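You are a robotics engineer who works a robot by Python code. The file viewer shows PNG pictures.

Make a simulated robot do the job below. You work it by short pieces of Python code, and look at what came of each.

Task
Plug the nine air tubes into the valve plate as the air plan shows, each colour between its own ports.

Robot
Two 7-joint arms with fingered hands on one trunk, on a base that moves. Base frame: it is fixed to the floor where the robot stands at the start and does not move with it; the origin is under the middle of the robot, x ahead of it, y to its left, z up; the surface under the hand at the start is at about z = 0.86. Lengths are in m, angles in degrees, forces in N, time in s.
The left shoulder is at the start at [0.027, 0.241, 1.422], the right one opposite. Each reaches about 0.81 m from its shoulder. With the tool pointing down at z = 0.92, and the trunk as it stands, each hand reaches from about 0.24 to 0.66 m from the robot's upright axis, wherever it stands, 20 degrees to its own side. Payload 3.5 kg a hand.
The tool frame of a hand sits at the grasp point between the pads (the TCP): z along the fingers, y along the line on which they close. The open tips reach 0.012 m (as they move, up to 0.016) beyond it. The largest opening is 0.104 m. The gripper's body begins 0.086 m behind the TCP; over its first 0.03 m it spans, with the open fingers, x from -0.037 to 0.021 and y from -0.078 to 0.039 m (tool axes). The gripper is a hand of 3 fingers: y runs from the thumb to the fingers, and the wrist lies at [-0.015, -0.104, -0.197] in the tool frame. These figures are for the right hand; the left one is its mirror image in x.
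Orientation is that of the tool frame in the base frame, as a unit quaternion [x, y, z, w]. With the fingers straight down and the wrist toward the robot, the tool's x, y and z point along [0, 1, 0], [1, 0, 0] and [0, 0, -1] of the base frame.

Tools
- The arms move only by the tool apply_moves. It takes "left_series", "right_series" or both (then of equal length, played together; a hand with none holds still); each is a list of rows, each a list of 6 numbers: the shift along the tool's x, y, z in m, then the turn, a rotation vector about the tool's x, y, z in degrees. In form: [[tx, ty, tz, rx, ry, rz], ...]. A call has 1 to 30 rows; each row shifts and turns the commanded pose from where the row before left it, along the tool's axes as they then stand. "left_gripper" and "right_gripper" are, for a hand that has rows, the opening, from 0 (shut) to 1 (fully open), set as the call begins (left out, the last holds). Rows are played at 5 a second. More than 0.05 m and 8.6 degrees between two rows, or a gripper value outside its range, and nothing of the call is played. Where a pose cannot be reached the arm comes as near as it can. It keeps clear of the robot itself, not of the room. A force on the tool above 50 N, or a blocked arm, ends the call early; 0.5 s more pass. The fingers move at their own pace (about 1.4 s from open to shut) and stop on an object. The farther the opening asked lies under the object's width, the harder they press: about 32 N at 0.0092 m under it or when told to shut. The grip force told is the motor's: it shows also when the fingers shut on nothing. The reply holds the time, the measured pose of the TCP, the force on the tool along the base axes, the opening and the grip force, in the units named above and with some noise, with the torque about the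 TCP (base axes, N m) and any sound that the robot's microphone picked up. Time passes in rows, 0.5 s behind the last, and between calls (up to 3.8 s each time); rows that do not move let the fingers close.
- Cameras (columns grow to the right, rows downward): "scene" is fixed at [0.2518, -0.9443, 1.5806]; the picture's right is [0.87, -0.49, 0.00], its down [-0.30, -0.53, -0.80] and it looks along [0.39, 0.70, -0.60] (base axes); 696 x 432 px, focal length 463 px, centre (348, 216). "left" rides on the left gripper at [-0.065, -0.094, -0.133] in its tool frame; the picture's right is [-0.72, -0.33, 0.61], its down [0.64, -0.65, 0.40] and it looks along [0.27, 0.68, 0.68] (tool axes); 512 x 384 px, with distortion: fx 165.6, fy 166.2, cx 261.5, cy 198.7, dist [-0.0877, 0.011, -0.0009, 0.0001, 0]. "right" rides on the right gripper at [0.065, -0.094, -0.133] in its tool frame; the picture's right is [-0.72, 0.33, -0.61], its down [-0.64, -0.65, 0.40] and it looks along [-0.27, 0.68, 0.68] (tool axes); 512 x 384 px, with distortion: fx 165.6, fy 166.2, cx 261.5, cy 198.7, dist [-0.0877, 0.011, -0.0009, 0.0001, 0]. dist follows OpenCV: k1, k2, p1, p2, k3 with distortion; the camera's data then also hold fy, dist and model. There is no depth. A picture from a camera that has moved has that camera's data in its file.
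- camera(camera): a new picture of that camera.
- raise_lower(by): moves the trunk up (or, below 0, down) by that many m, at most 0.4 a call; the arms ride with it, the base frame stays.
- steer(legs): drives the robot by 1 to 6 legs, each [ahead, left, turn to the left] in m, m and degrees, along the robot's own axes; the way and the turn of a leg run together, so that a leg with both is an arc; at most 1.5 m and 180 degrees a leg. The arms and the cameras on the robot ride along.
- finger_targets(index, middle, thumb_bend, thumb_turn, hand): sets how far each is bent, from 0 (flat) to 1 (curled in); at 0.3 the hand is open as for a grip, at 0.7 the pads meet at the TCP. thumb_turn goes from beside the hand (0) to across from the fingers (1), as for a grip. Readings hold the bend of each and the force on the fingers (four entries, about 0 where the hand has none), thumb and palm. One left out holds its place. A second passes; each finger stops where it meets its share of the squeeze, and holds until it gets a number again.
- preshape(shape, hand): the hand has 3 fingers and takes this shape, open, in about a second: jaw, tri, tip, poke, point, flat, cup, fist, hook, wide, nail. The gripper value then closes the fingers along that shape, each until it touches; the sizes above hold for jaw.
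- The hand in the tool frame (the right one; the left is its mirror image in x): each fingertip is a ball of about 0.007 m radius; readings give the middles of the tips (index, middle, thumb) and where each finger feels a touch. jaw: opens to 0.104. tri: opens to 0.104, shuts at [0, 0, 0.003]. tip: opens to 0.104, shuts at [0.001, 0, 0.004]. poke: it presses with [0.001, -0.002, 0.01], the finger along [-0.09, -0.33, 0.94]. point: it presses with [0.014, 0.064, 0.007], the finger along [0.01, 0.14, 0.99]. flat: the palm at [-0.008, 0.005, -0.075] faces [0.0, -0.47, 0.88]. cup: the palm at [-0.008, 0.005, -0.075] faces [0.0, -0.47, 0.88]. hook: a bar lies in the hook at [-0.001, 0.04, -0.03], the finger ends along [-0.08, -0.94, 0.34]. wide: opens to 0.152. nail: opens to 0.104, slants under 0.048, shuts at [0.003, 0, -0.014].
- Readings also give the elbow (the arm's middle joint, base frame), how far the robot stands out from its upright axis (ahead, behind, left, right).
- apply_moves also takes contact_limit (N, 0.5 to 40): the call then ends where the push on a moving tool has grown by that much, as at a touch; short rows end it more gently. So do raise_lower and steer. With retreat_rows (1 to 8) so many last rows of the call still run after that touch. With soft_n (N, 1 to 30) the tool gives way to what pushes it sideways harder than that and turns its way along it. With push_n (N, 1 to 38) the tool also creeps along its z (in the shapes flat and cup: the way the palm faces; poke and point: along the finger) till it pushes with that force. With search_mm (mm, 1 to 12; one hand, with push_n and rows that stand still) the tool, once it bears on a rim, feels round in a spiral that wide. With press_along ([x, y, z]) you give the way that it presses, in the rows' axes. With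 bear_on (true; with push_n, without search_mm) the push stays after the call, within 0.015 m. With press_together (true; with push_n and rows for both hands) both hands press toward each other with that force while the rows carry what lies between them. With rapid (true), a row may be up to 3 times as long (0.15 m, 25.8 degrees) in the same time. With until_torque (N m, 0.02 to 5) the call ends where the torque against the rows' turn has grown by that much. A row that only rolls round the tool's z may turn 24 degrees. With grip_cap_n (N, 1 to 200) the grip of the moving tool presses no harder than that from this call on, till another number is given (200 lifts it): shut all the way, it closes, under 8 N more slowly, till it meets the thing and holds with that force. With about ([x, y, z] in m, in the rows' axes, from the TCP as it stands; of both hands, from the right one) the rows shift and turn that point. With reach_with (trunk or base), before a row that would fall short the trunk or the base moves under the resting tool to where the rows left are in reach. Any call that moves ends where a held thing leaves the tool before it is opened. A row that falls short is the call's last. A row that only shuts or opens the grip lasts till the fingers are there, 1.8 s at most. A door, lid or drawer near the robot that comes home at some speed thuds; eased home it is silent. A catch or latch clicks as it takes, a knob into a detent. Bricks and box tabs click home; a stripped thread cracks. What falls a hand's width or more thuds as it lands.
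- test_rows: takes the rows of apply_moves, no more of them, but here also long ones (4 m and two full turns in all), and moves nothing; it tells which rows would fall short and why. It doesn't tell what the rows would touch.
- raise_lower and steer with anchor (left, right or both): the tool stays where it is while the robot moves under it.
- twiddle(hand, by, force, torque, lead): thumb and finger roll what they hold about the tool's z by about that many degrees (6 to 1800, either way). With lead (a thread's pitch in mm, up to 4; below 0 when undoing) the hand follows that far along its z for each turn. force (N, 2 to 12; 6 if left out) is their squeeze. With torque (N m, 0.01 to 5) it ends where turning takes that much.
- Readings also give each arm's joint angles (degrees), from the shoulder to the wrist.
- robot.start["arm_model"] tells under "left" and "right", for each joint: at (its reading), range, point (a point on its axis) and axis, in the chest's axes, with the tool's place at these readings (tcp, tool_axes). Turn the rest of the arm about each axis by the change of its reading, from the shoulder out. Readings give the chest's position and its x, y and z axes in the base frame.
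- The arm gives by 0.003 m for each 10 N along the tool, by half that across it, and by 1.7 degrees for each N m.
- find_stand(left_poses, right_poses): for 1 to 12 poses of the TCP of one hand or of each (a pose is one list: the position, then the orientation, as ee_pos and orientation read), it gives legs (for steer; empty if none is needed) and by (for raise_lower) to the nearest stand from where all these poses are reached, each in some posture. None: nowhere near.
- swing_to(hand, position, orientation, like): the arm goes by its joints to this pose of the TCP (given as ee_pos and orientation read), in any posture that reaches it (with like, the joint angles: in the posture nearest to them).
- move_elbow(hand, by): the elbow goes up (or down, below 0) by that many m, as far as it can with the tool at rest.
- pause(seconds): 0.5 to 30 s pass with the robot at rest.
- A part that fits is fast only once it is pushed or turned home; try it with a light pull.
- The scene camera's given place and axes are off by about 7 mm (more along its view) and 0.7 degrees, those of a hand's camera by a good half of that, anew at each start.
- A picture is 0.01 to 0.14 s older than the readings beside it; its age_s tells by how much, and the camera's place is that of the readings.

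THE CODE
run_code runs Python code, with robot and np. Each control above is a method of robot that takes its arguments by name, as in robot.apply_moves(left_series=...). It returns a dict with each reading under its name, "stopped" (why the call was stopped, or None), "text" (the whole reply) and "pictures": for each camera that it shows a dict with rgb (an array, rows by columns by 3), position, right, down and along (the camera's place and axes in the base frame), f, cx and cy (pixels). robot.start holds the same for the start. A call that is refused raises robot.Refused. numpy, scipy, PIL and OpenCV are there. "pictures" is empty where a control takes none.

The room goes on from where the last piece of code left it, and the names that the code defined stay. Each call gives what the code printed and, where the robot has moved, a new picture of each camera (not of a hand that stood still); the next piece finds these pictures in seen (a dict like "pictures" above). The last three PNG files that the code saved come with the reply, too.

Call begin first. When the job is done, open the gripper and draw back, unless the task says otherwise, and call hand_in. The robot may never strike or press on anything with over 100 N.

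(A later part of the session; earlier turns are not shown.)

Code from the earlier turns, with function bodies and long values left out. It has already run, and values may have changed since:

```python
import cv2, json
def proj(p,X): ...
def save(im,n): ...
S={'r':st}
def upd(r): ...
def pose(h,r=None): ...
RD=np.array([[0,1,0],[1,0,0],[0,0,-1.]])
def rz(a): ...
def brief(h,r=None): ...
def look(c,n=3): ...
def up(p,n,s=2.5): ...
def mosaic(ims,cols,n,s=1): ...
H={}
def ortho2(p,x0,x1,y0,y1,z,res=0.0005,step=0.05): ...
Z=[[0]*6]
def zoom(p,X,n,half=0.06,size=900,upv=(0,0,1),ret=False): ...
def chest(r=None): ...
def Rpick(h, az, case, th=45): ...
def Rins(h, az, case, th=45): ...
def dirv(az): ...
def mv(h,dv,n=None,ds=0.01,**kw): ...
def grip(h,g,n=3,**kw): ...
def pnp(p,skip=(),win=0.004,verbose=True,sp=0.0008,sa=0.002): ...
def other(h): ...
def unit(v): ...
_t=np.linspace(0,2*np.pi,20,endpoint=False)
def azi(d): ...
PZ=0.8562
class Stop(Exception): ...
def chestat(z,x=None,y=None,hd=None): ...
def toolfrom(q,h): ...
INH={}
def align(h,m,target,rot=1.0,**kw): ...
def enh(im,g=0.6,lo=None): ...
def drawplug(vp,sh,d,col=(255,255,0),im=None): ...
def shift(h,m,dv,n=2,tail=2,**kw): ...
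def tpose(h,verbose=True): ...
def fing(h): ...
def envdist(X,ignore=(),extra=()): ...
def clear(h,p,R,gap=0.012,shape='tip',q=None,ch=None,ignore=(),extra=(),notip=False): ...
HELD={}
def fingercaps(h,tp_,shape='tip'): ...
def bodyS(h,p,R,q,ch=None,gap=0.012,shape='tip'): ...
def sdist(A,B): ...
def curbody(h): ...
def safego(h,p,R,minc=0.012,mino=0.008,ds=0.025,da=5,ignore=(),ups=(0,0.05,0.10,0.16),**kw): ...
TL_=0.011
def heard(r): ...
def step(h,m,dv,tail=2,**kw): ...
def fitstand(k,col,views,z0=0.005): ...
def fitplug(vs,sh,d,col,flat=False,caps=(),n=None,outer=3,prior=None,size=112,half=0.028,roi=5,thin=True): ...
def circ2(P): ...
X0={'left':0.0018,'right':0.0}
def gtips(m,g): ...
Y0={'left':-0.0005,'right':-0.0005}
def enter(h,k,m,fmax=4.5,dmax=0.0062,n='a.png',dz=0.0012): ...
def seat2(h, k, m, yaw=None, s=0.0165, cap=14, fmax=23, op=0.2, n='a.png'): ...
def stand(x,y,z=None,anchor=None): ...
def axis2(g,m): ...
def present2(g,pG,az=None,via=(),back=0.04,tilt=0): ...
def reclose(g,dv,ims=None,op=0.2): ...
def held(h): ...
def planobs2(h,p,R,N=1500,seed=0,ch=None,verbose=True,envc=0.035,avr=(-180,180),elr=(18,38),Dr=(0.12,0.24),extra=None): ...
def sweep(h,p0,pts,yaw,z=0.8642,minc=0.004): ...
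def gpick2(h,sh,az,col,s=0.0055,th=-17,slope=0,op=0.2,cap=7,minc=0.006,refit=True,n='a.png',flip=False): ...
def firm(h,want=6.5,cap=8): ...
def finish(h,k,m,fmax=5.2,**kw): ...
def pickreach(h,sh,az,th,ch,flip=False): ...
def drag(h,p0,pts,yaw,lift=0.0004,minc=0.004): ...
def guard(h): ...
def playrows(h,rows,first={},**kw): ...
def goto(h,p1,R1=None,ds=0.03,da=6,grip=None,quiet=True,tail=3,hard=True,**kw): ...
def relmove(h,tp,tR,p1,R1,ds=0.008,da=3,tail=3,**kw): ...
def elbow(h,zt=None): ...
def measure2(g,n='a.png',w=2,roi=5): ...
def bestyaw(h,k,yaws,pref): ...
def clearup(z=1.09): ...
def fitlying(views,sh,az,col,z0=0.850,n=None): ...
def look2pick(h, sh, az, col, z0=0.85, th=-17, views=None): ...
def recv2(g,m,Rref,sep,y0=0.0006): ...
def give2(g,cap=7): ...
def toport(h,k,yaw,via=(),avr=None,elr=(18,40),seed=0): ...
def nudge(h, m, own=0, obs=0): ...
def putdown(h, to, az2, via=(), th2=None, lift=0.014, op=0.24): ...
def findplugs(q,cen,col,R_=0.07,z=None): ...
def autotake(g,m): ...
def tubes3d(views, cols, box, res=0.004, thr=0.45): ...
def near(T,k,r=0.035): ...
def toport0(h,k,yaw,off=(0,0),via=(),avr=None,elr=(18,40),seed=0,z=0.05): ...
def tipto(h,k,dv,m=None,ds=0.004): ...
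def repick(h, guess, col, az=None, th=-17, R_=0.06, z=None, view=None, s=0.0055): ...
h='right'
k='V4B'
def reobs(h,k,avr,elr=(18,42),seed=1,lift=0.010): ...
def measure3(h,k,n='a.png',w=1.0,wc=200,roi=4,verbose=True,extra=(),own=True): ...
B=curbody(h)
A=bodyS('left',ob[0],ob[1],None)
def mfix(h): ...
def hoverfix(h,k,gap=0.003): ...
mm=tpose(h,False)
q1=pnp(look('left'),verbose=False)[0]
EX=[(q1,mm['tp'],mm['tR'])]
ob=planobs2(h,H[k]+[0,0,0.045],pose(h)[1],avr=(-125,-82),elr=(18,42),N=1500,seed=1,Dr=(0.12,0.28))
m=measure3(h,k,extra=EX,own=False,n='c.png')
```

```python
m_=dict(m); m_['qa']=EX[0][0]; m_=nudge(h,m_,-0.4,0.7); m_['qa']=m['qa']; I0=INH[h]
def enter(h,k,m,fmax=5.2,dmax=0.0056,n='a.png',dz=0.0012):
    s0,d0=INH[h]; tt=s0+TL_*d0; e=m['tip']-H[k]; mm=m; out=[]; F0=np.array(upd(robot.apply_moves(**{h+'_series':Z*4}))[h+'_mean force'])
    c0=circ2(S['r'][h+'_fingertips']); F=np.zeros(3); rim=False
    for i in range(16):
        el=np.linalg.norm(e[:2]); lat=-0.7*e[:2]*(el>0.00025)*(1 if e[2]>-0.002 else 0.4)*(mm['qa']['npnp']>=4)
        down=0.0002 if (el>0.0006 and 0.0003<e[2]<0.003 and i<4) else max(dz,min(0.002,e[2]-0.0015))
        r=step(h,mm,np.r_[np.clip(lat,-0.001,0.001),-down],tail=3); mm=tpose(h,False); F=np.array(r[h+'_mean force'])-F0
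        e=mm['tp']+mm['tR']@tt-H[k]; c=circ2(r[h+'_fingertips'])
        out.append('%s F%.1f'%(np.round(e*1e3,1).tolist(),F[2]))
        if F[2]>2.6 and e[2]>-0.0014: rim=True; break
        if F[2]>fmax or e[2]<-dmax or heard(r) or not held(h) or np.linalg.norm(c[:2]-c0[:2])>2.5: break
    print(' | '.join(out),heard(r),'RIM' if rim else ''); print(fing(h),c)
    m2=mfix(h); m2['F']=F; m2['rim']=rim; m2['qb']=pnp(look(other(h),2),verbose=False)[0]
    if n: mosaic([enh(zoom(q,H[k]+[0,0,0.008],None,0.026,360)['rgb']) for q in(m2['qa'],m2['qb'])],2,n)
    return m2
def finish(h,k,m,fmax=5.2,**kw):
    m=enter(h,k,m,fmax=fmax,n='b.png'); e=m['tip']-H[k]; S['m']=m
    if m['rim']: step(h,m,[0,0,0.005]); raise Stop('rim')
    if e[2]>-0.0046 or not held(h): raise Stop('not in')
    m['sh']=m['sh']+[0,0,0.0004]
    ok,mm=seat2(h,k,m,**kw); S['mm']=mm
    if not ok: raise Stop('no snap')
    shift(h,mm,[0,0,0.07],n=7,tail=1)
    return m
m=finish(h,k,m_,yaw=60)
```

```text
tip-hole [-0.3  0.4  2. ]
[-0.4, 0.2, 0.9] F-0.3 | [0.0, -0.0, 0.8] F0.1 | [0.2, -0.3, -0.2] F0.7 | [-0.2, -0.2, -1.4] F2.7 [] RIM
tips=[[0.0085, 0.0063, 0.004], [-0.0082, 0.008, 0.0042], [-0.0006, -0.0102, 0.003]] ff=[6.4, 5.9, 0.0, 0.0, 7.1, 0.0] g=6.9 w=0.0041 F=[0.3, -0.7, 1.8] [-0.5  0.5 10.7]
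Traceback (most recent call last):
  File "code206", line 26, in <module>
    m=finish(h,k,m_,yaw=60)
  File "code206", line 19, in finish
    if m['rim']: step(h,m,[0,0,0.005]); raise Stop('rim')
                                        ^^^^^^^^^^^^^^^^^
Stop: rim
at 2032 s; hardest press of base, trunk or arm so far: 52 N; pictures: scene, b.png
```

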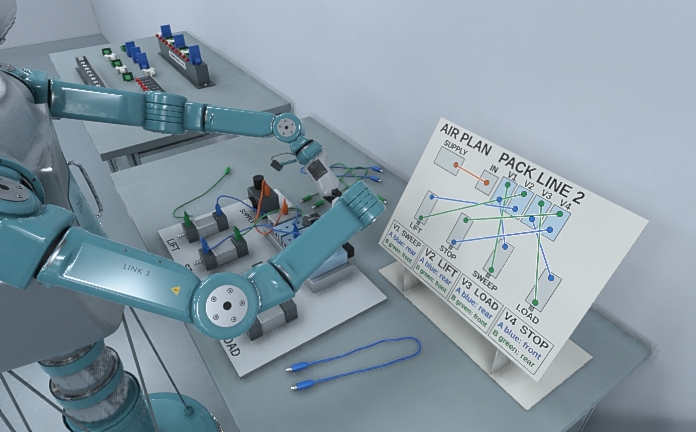

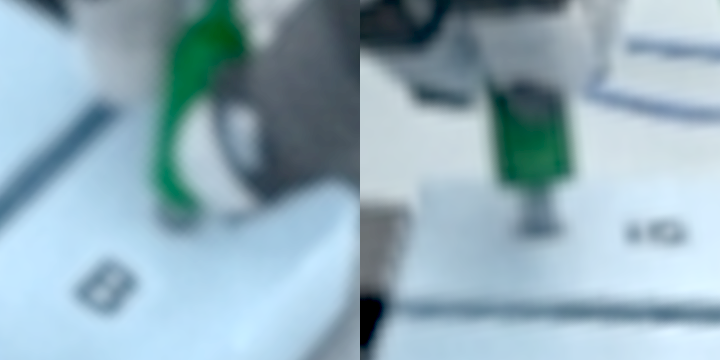

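```python
INH[h]=(INH[h][0]+0.0014*INH[h][1],INH[h][1])
m=finish(h,k,mfix(h),yaw=60)
```

```text
[-0.5, 0.0, 1.4] F-0.0 | [0.1, 0.9, 1.4] F0.5 | [-0.5, 0.0, 0.3] F-0.0 | [0.4, -0.7, -0.7] F-0.2 | [0.8, -0.1, -1.1] F1.0 | [-0.2, -0.2, -2.0] F1.8 | [-0.1, -0.4, -2.4] F2.1 | [-0.7, -0.6, -3.4] F3.4 | [-0.4, -0.5, -3.6] F4.2 | [-0.1, -0.3, -4.4] F6.6 [] 
tips=[[0.0087, 0.0084, 0.0044], [-0.0082, 0.008, 0.0042], [-0.0006, -0.0102, 0.003]] ff=[7.1, 6.2, 0.1, 0.0, 7.8, 0.0] g=6.7 w=0.0042 F=[0.3, -0.5, 7.5] [ 0.4  0.9 11.2]
Traceback (most recent call last):
  File "code207", line 2, in <module>
    m=finish(h,k,mfix(h),yaw=60)
  File "code206", line 20, in finish
    if e[2]>-0.0046 or not held(h): raise Stop('not in')
                                    ^^^^^^^^^^^^^^^^^^^^
Stop: not in
at 2042 s; hardest press of base, trunk or arm so far: 52 N; pictures: scene, right, b.png
```

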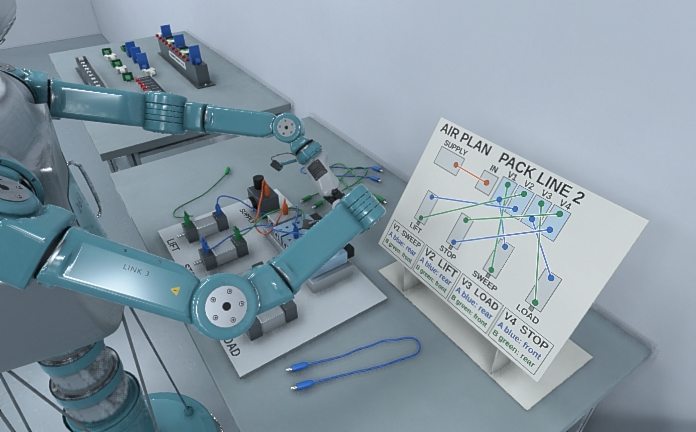

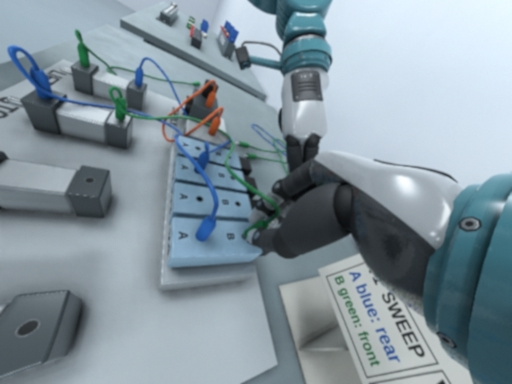

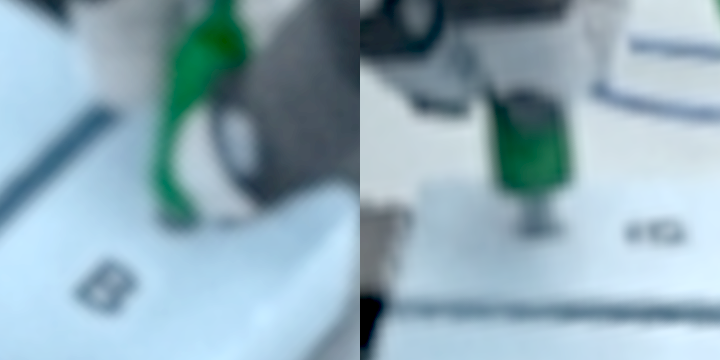

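```python
m=S['m']; print(m['qb']['position']-H[k],m['qb']['npnp'])
step(h,m,[0,0,0.002])
mm=tpose(h,False); q1=pnp(look('left'),verbose=False)[0]; EX=[(q1,mm['tp'],mm['tR'])]
ob=planobs2(h,H[k]+[0,0,0.045],rz(110)@RD,avr=(-42,-28),elr=(18,24),N=1500,seed=2,Dr=(0.12,0.28))
safego('left',ob[0],ob[1]); INH[h]=(INH[h][0]-0.002*INH[h][1],INH[h][1])
m=measure3(h,k,extra=EX,own=False,roi=6,n=None); m=measure3(h,k,extra=EX,own=False,n='b.png')
```

```text
[-0.0242  0.2069  0.1045] 5
obs score 0.371 av -42 (own 75) el 23 D 0.193 nf 13 margin 27 [ 0.635  -0.1078  0.9694] [ 0.52  0.52 -0.68] 15
pnp 13 6 d [ 0.024 -0.056 -0.998] rms 0.101 inhand [ 0.1 -0.4 21.1] [-0.22  -0.16   0.962] circ [ 0.4  0.9 11.2] tip-hole [ 1.7 -2.2 -2.6]
pnp 13 6 d [ 0.024 -0.056 -0.998] rms 0.102 inhand [ 0.1 -0.4 21.1] [-0.22  -0.159  0.962] circ [ 0.4  0.9 11.2] tip-hole [ 1.7 -2.1 -2.6]
at 2046 s; hardest press of base, trunk or arm so far: 52 N; pictures: scene, left, b.png
```

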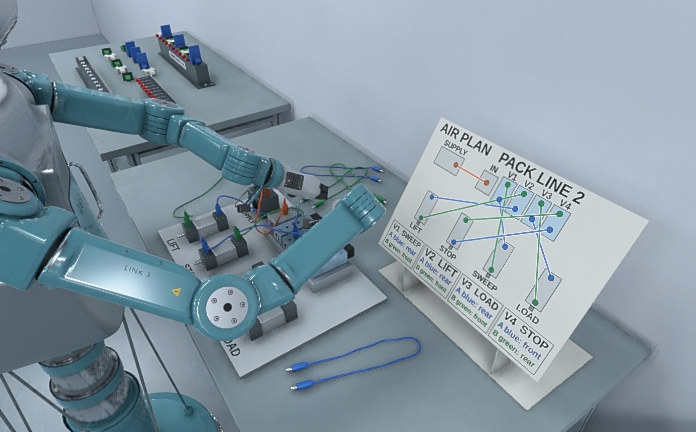

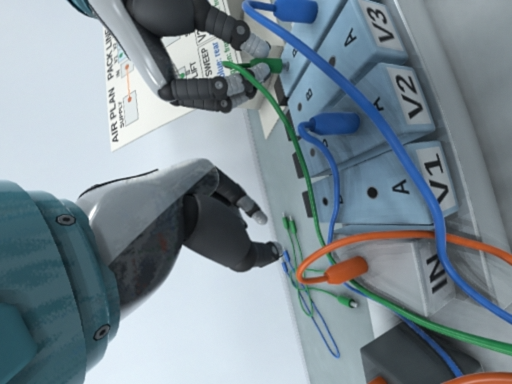

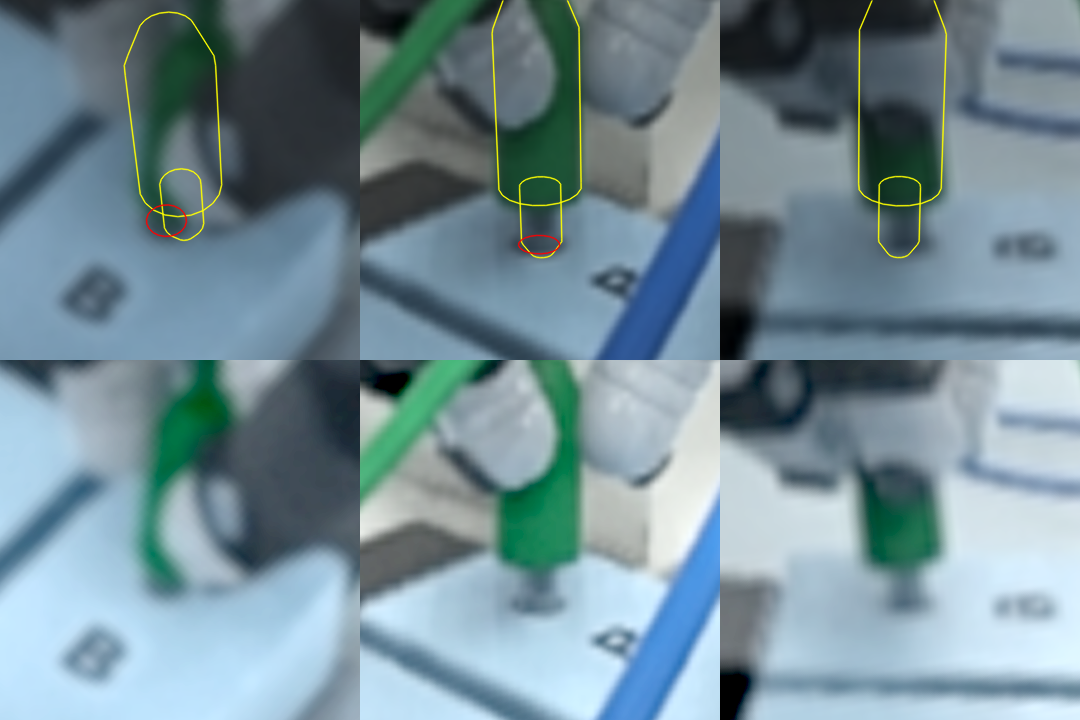

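```python
m=measure3(h,k,extra=EX,own=True,wc=0,w=0.3,n=None)
mm=mfix(h); dtrue=unit([-0.075,0.02,-1.0]); tip=H[k]+[0,0,-0.003]
INH[h]=(mm['tR'].T@(tip-TL_*dtrue-mm['tp']),mm['tR'].T@dtrue); m=mfix(h)
align(h,m,tip,rot=1.0)
m=enter(h,k,mfix(h),fmax=5.5,n=None)
mm=tpose(h,False); s2,d2,ims=fitstand(k,'g',[m['qb']],z0=0.006)
mosaic(ims+[enh(zoom(q,H[k]+[0,0,0.008],None,0.026,400)['rgb']) for q in(m['qa'],m['qb'])],3,'b.png')
```

```text
pnp 13 6 d [-0.049  0.07  -0.996] rms 0.133 inhand [-0.1 -0.4 22. ] [-0.097 -0.088  0.991] circ [ 0.4  0.9 11.2] tip-hole [ 0.9 -0.6 -3.5]
[0.1, 0.1, -4.0] F1.1 | [0.2, 0.2, -4.5] F2.1 | [0.5, 1.2, -4.9] F3.7 | [0.3, 0.7, -5.4] F4.3 | [0.3, 0.6, -5.5] F5.1 | [0.8, 0.5, -6.4] F6.5 [] 
tips=[[0.0093, 0.0075, 0.0045], [-0.0076, 0.0073, 0.0038], [0.0007, -0.0105, 0.0021]] ff=[6.6, 6.3, 0.0, 0.0, 8.4, 0.1] g=7.6 w=0.0042 F=[0.4, 0.4, 9.2] [ 0.9  0.4 10.9]
standing: gap -5.3 mm d [ 0.202  0.031 -0.979] rms 0.59
at 2053 s; hardest press of base, trunk or arm so far: 52 N; pictures: scene, right, b.png
```

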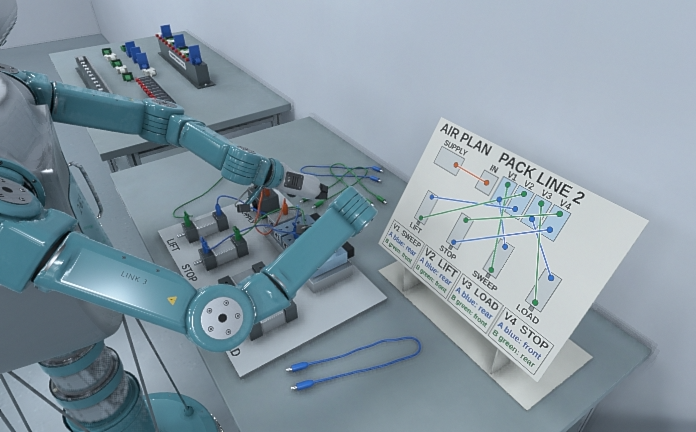

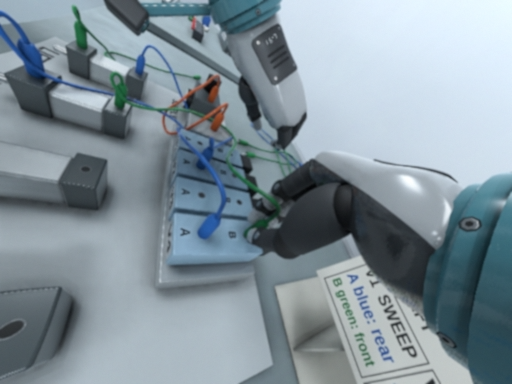

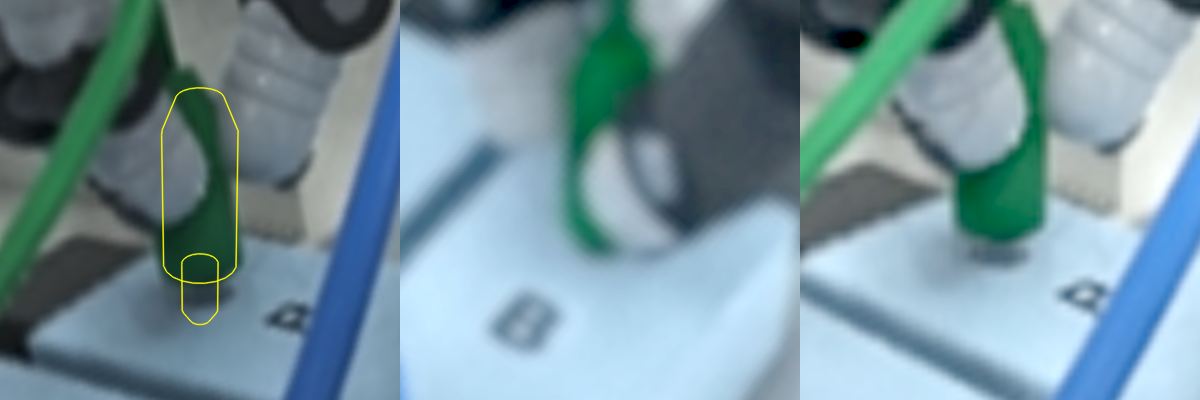

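```python
m['sh']=H[k]+[0,0,0.0052]
ok,mm=seat2(h,k,m,yaw=60)
if ok: shift(h,mm,[0,0,0.07],n=7,tail=1)
```

```text
at [-0.1 -0.   0. ] [0.0, 0.0, 0.0, 0.0, 0.0, 0.1]
tips=[[0.0089, 0.0087, 0.0047], [-0.0085, 0.0076, 0.0043], [0.0005, -0.0129, 0.0018]] ff=[2.0, 1.4, 0.0, 0.0, 2.9, 0.0] g=4.3 w=0.0072 F=[-0.6, 0.1, 0.0] [ 0.8 -0.6 12.3]
[-0.1, -0.2, 25.8] F[-0.3, 0.0, 0.9] c[0.1, -0.5, 11.4] | [-0.2, -0.2, 25.7] F[-1.2, 0.5, 1.8] c[0.1, -0.5, 11.4] | [-0.6, -0.3, 24.8] F[-0.6, 0.9, 3.2] c[-0.3, 0.6, 11.7] | [-0.3, -0.3, 24.5] F[-0.8, 0.1, 6.9] c[-1.0, 0.2, 11.3] | [0.0, 0.1, 24.4] F[-1.4, -1.1, 10.0] c[-1.0, 0.2, 11.3] | [0.0, -0.1, 24.1] F[-0.8, -0.4, 10.6] c[-1.0, 0.2, 11.3] | [0.1, -0.1, 23.7] F[-2.4, -1.5, 13.4] c[-1.0, 0.2, 11.3] | [0.0, 0.6, 19.0] F[-1.5, -2.5, 11.9] c[-1.0, 0.2, 11.3]
SNAP tips=[[0.0086, 0.0062, 0.0039], [-0.0098, 0.0073, 0.0027], [-0.0014, -0.0111, 0.0023]] ff=[7.7, 7.5, 0.0, 0.0, 15.5, 0.0] g=14.1 w=0.0058 F=[-1.5, -2.5, 11.9]
shift None [0.605, -0.262, 1.0064] tips=[[0.0082, 0.0189, 0.0036], [-0.0088, 0.0201, 0.0041], [0.0002, -0.0204, 0.0028]] ff=[0.0, 0.1, 0.0, 0.0, 0.1, 0.0] g=0.2 w=0.0266 F=[-0.4, -0.6, -0.1] []
at 2068 s; hardest press of base, trunk or arm so far: 52 N; pictures: scene, right, a.png
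```

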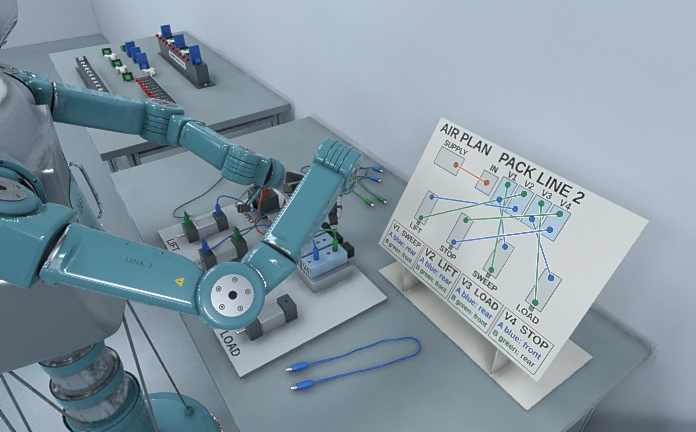

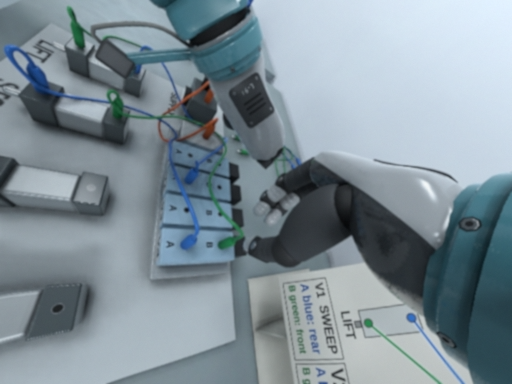

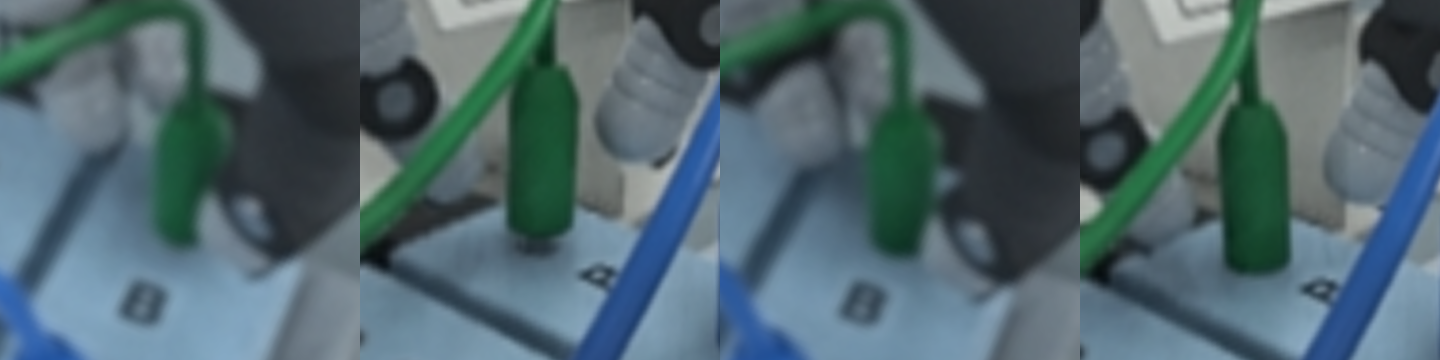

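```python
clearup(1.1)
safego('right',[0.52,-0.33,1.13],rz(40)@RD)
for z,x,y in [(1.2,0.07,0.1),(1.17,0.07,0.1),(1.17,0.07,0.16),(1.2,0.06,0.0)]:
    ch=chestat(z,x,y,0)
    print((z,x,y),'G4 R',[pickreach('right',(0.818,-0.075),-85,t_,ch) for t_ in(0,-17)],'G3 Rflip',[pickreach('right',(0.683,-0.007),198,t_,ch,True) for t_ in(0,-15)],'Lflip',pickreach('left',(0.668,0.03),198,0,ch,True),'Lnat',[pickreach('left',(0.56,0.26),a_,-17,ch) for a_ in(110,130,150)])
safego('left',[0.74,0.16,1.0],Rpick('left',40,2,35))
ql=tpose('left')['qa']
save(ortho2(ql,0.62,0.96,-0.13,0.25,0.854,0.0004),'a.png')
```

```text
(1.2, 0.07, 0.1) G4 R [-1, -1] G3 Rflip [-1, 37] Lflip 16 Lnat [23, 19, 14]
(1.17, 0.07, 0.1) G4 R [21, -1] G3 Rflip [-1, 45] Lflip 20 Lnat [18, 13, 10]
(1.17, 0.07, 0.16) G4 R [23, -1] G3 Rflip [-1, 42] Lflip 5 Lnat [18, 12, 8]
(1.2, 0.06, 0.0) G4 R [-1, -1] G3 Rflip [-1, 10] Lflip 31 Lnat [25, 24, 18]
pnp: few 0
at 2076 s; hardest press of base, trunk or arm so far: 52 N; pictures: scene, right, left, a.png
```

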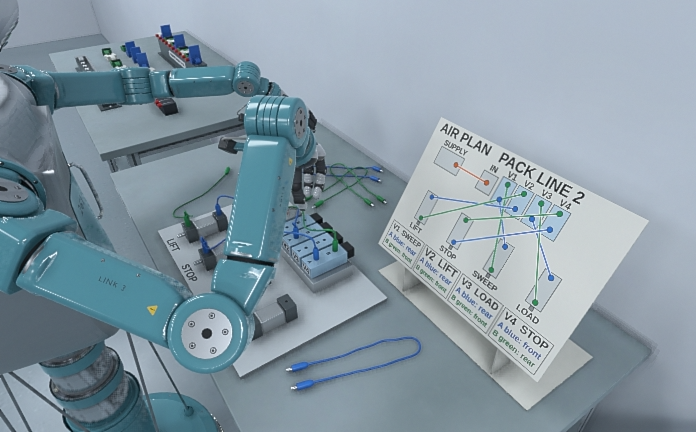

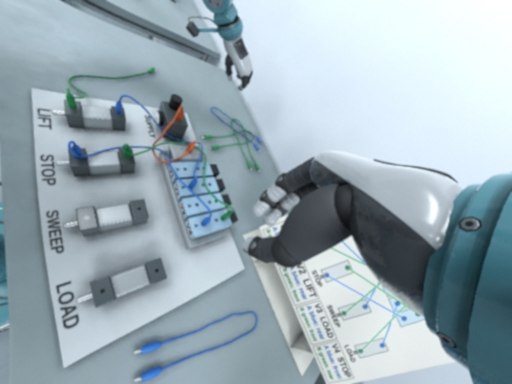

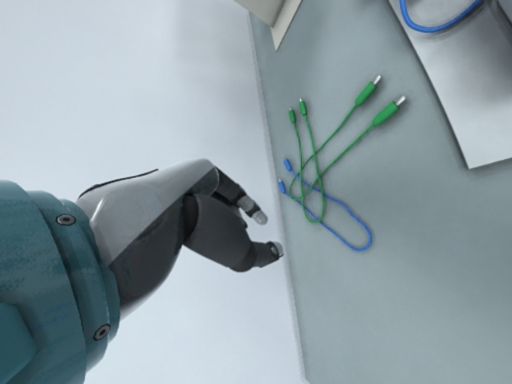

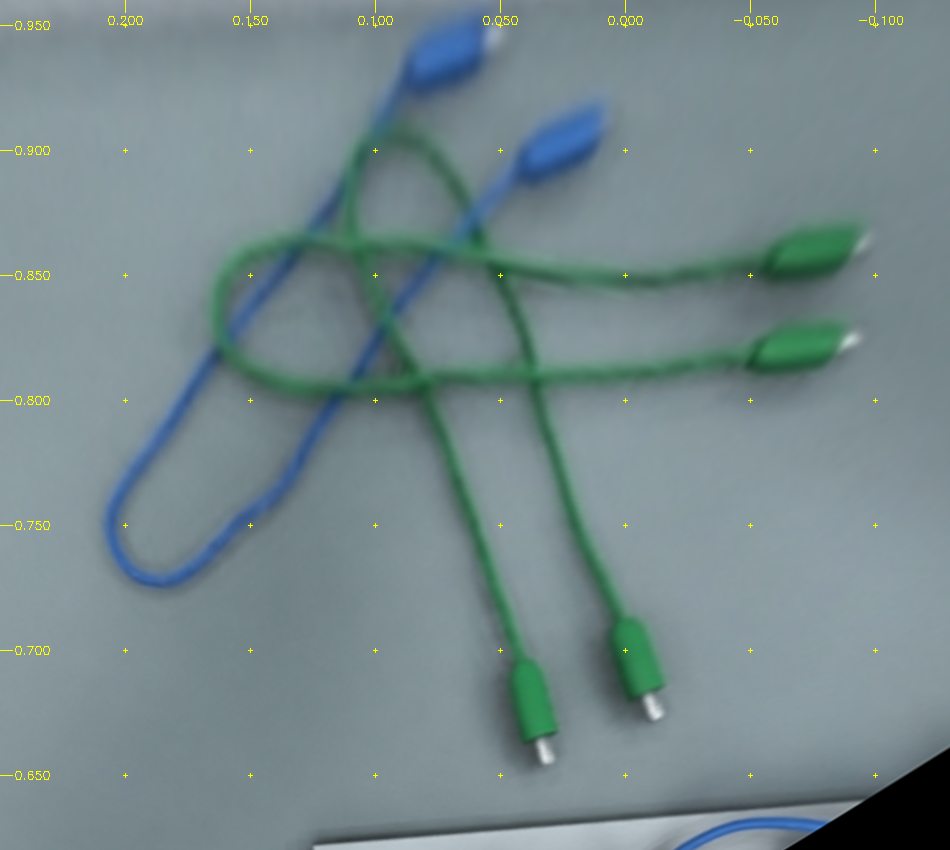

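```python
s2,d2,rms,_=fitplug([ql],np.array([0.818,-0.078,PZ]),dirv(-85),'g',flat=True,roi=8); print(s2,azi(d2),rms)
safego('left',[0.52,0.2,1.12],Rins('left',-90,2,60))
stand(0.07,0.12,1.17)
print(S['r']['left_elbow'],S['r']['right_elbow'])
if S['r']['right_shape']!='tip': upd(robot.preshape(shape='tip',hand='right'))
safego('right',[0.80,-0.11,0.94],Rpick('right',-85,2,0))
qr=tpose('right',False)['qa']; fp=findplugs(qr,s2,'g',0.06); print(fp)
s2,d2,rms,_=fitplug([qr],s2,d2,'g',flat=True,roi=7,n='b.png'); print(s2,azi(d2),rms)
gpick2('right',s2,azi(d2),'g',th=0,s=0.009,refit=False,op=0.19); firm('right')
```

```text
[ 0.8199 -0.078   0.8562] -82.47627738188788 0.09505123487649281
steer None [0.0755, 0.1158, 0.1]
trunk None
[0.1289, 0.1159, 1.1708] [0.5536, 0.4209, 1.0317] [0.5555, -0.1066, 1.0423]
[0.2025, 0.6509, 1.1325] [0.3362, -0.3405, 1.0613]
[(array([ 0.8178, -0.0761,  0.8562]), np.float64(-82.5478791554495), 395), (array([ 0.8555, -0.0821,  0.8562]), np.float64(-81.5796890022939), 414)]
[ 0.8176 -0.0768  0.8562] -83.20474004868375 0.0700847125233602
touch True [ 0.2  0.1 -0. ] [0.0, 0.1, 0.1, 0.0, 3.9, 0.0] [-0.9, 0.6, 3.9]
tips=[[0.0018, 0.0106, 0.0035], [-0.0091, -0.0022, -0.0585], [-0.0002, -0.012, 0.0027]] ff=[7.1, 0.0, 0.0, 0.0, 7.5, 0.0] g=7.0 w=0.0054 F=[0.0, 0.4, 0.3]
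contact offset mm (index,thumb) [1.5 2.6] plug offset ~4.2 gap 22.6 Tn [5.  5.3] Cn [3.5 2.7] Ty [ 5.7 -6. ] [7.1, 0.0, 0.0, 0.1, 7.4, 0.0]
firm 8 tips=[[0.0018, 0.0106, 0.0035], [-0.0091, -0.0022, -0.0585], [-0.0002, -0.012, 0.0027]] ff=[7.1, 0.0, 0.0, 0.1, 7.4, 0.0] g=6.8 w=0.0054 F=[1.2, -0.7, -0.9]
at 2107 s; hardest press of base, trunk or arm so far: 52 N; pictures: scene, right, left, b.png, a.png
```

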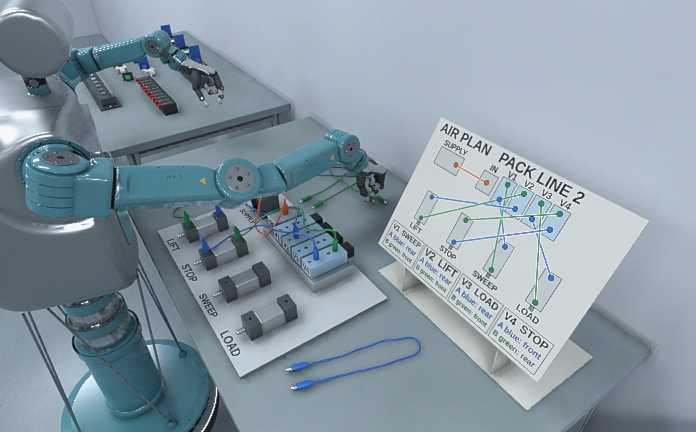

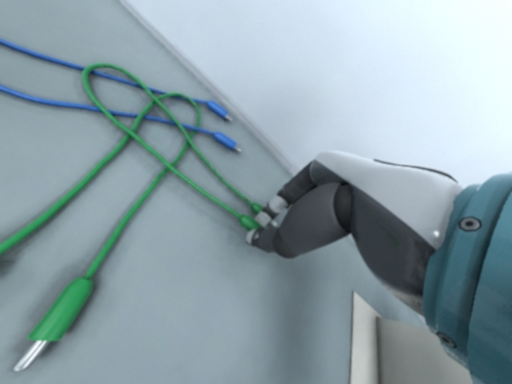

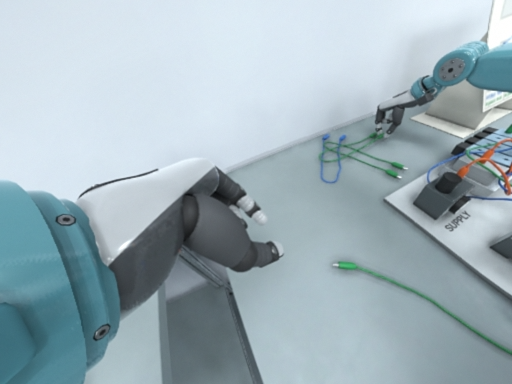

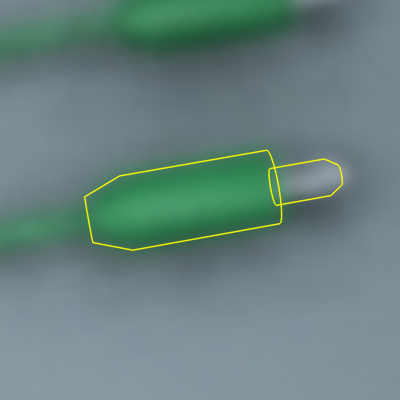

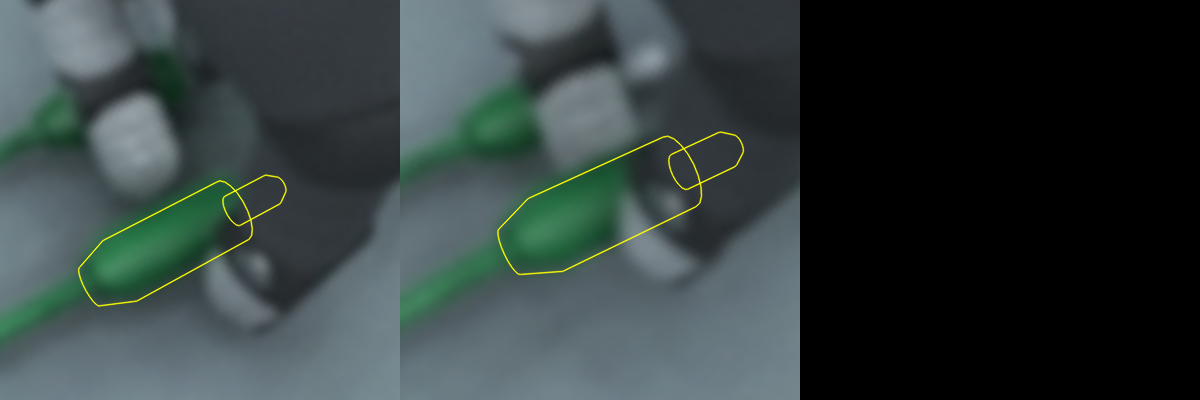

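```python
import inspect
sc=look('scene',3); up(sc,'a.png',2)
qa=tpose('right',False)['qa']; up(qa,'b.png',2)
ql=tpose('left',False)['qa']; up(ql,'c.png',2)
print(brief('left')); print(brief('right')); print(S['r']['robot x, y, heading'],S['r']['chest position'])
```

```text
left p=[0.5547 0.4222 1.0301] F=[0.4, -0.1, 0.3] w=0.025 g=0.1 q=[44.2, 80.7, -25.0, 117.5, 89.5, -56.7, 41.7] stop=None
right p=[ 0.8184 -0.0701  0.8788] F=[1.2, -0.7, -0.9] w=0.0054 g=6.8 q=[78.7, 7.4, -41.4, 30.9, 36.2, -56.3, 8.0] stop=None
[0.0756, 0.1163, 0.1] [0.1298, 0.115, 1.1723]
at 2107 s; hardest press of base, trunk or arm so far: 52 N; pictures: a.png, b.png, c.png
```

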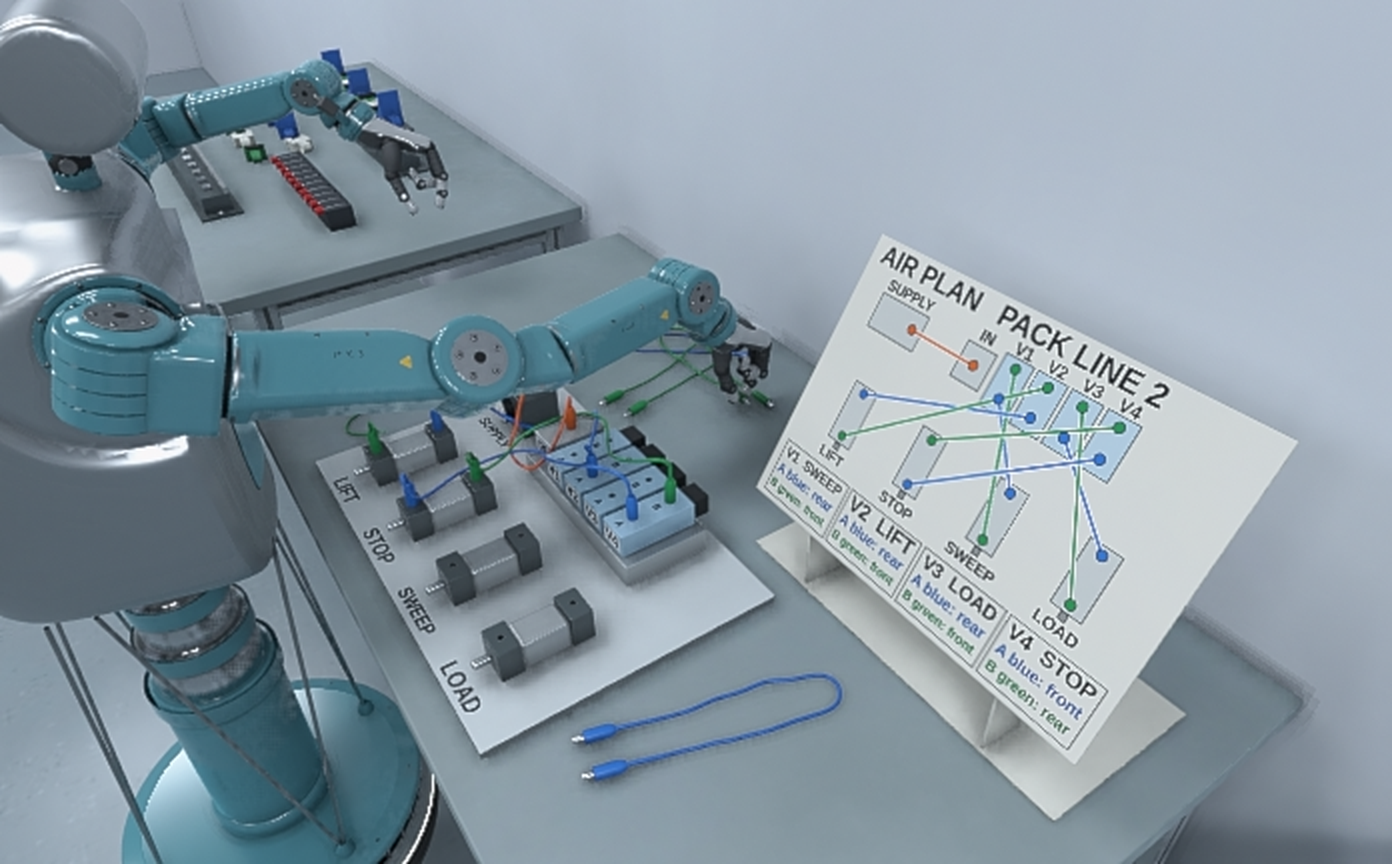

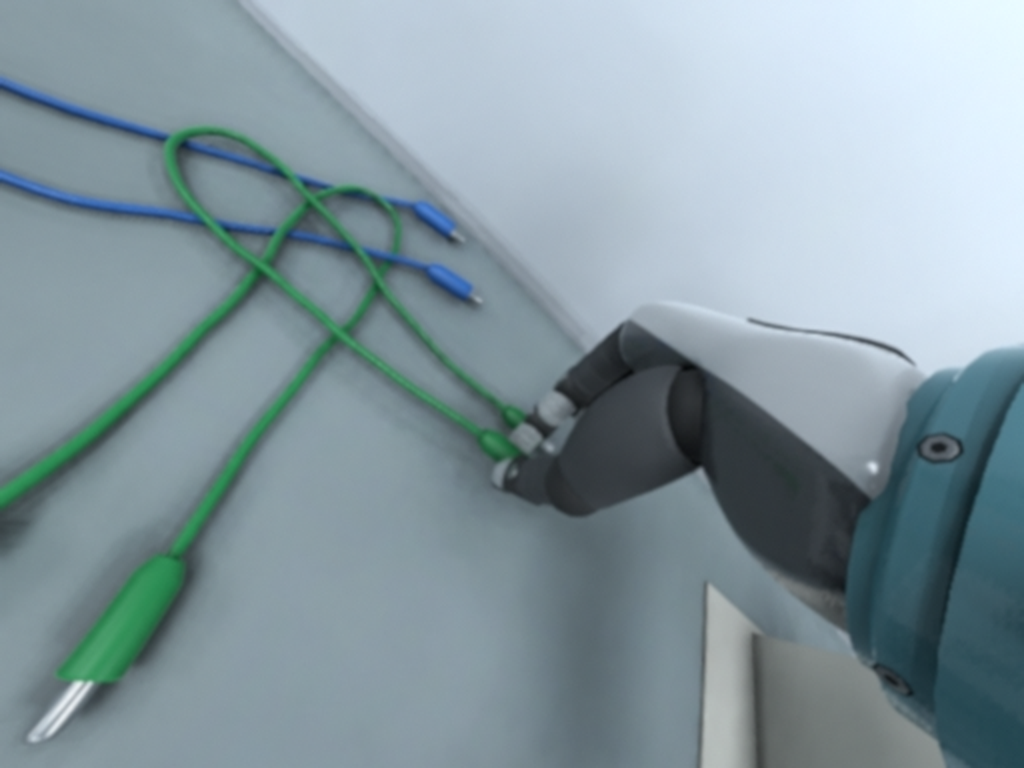

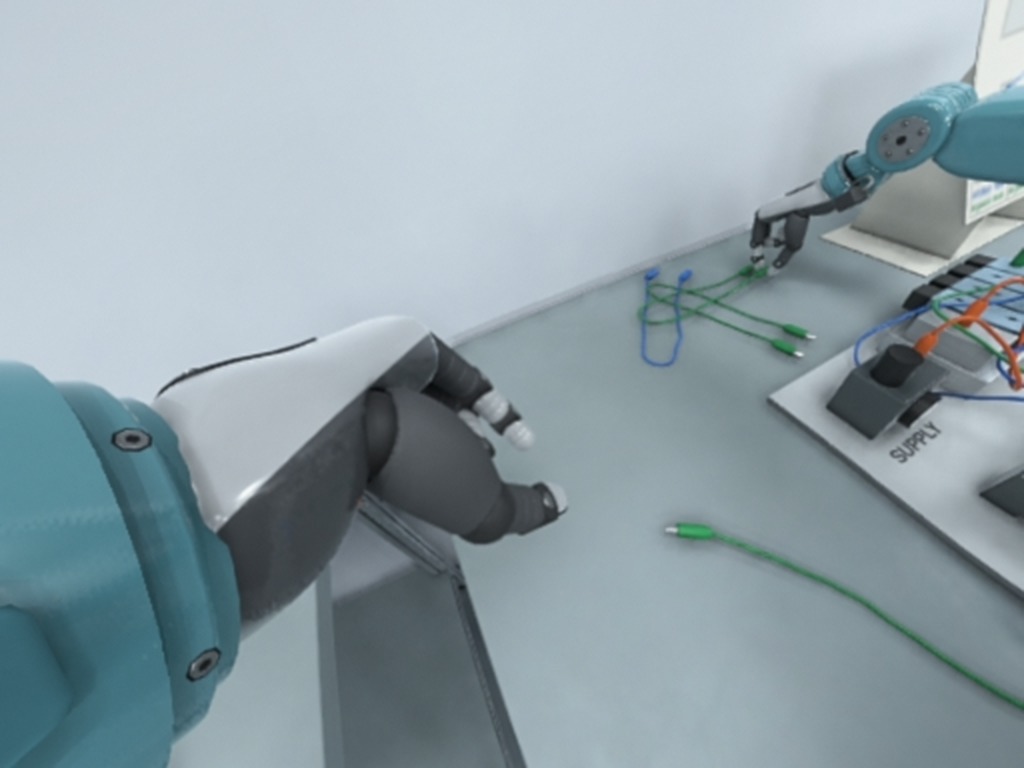

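```python
for base in [(0.075,0.116,1.17),(0.075,0.116,1.22),(0.07,0.0,1.22),(0.05,0.0,1.22)]:
    ch=chestat(base[2],base[0],base[1])
    print(base,[((x,y,az),pickreach('right',(x,y),az,-17,ch)) for x,y,az in [(0.74,-0.08,-85),(0.72,-0.08,-85),(0.72,-0.08,-105),(0.72,-0.10,-65)]])
print(S['r']['right_elbow'] if 'right_elbow' in S['r'] else [k for k in S['r'] if 'elbow' in k])
im=ortho2(qa,0.60,1.0,-0.25,0.25,0.853); 
print(type(im)); 
save(im,'a.png')
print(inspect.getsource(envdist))
```

```text
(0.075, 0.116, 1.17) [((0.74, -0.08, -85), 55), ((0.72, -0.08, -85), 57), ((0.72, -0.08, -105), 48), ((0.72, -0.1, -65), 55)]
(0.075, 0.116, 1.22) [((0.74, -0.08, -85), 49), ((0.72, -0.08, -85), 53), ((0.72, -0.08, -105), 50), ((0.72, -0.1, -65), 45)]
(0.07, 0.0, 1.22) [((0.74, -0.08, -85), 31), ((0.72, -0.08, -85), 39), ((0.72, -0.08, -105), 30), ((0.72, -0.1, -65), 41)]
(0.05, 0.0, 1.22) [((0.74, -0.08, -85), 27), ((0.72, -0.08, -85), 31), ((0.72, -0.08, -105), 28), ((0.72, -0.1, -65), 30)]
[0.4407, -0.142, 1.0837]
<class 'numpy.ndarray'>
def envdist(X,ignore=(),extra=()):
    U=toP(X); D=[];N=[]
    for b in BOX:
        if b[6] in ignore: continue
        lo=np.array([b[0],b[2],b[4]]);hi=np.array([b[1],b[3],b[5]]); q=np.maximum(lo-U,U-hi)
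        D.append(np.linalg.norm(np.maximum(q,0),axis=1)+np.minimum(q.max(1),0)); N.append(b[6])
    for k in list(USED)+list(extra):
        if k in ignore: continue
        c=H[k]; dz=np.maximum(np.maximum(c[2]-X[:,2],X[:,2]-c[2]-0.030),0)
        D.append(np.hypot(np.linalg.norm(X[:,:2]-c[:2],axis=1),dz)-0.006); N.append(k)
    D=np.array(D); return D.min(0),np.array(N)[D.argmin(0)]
at 2107 s; hardest press of base, trunk or arm so far: 52 N; pictures: a.png
```

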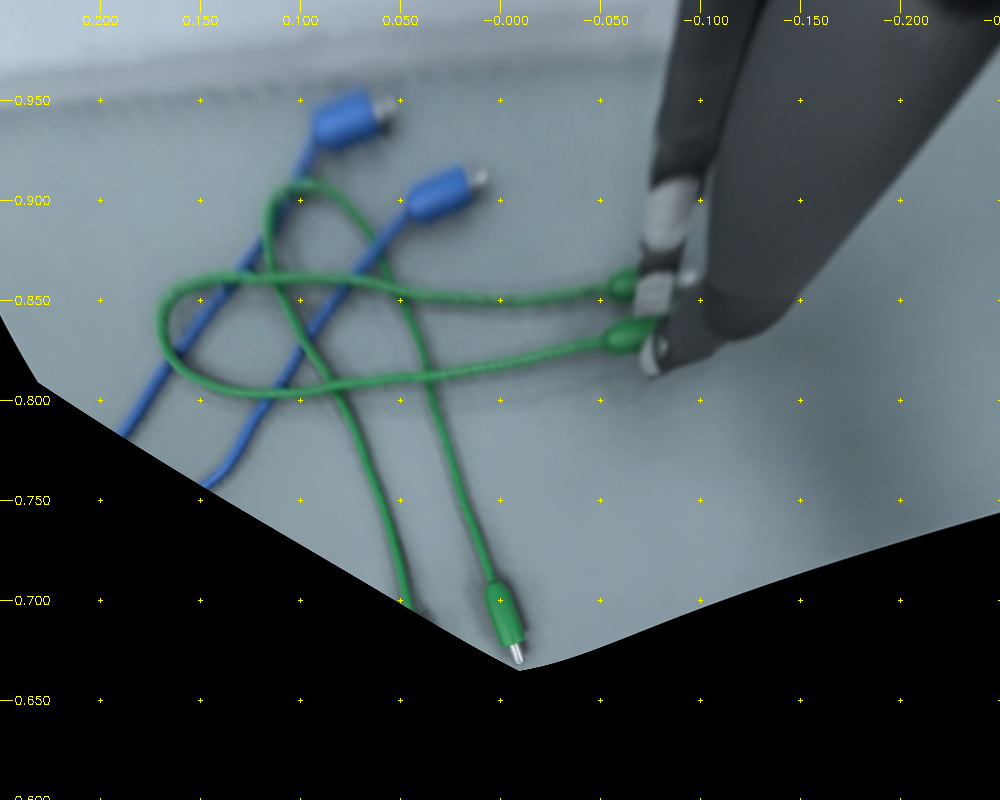

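```python
for to in [(0.74,-0.10),(0.755,-0.10),(0.76,-0.09)]:
    R=Rpick('right',-88,2,-17); p=np.r_[to,0.8624]; print(to,clear('right',p,R,0.024,ignore=('table',)),pickreach('right',to,-88,-17,chest()))
putdown('right',(0.755,-0.095),-88)
print(brief('right'))
repick('right',(0.755,-0.095),'g',az=-88,R_=0.04)
```

```text
(0.74, -0.1) (37.0, 'f', 'valves') 56
(0.755, -0.1) (51.5, 'f', 'valves') 54
(0.76, -0.09) (57.1, 'f', 'valves') 52
carried [7.2, 0.0, 0.0, 0.0, 7.4, 0.1] [0.6, 0.5, 0.4]
right p=[ 0.7564 -0.0896  0.9112] F=[0.0, 0.7, -0.7] w=0.0215 g=0.1 q=[68.2, 22.1, -42.4, 70.5, 32.4, -75.6, 26.9] stop=None
[([0.757, -0.095, 0.856], -93, 355)]
[ 0.7565 -0.0956  0.8562] -94.2 0.07
touch True [-0.5  0.8  0.7] [0.1, 0.1, 0.0, 0.1, 3.3, 0.0] [-1.0, -0.5, 3.4]
tips=[[0.0009, 0.0108, 0.0035], [-0.0074, -0.0036, -0.0538], [0.0, -0.0109, 0.0023]] ff=[3.9, 0.0, 0.0, 0.1, 3.8, 0.0] g=3.6 w=0.0062 F=[-0.2, 0.1, 0.7]
contact offset mm (index,thumb) [2.7 2.1] plug offset ~4.8 gap 21.7 Tn [5.8 4.3] Cn [3.1 2.2] Ty [ 6.2 -7.2] [3.9, 0.0, 0.1, 0.0, 3.9, 0.0]
firm 12.1 tips=[[0.0016, 0.0093, 0.0037], [-0.0089, -0.0037, -0.0576], [0.0002, -0.0113, 0.0037]] ff=[5.7, 0.0, 0.1, 0.0, 5.8, 0.1] g=5.6 w=0.0041 F=[-0.5, 0.1, -0.5]
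at 2128 s; hardest press of base, trunk or arm so far: 52 N; pictures: scene, right, b.png, a.png
```

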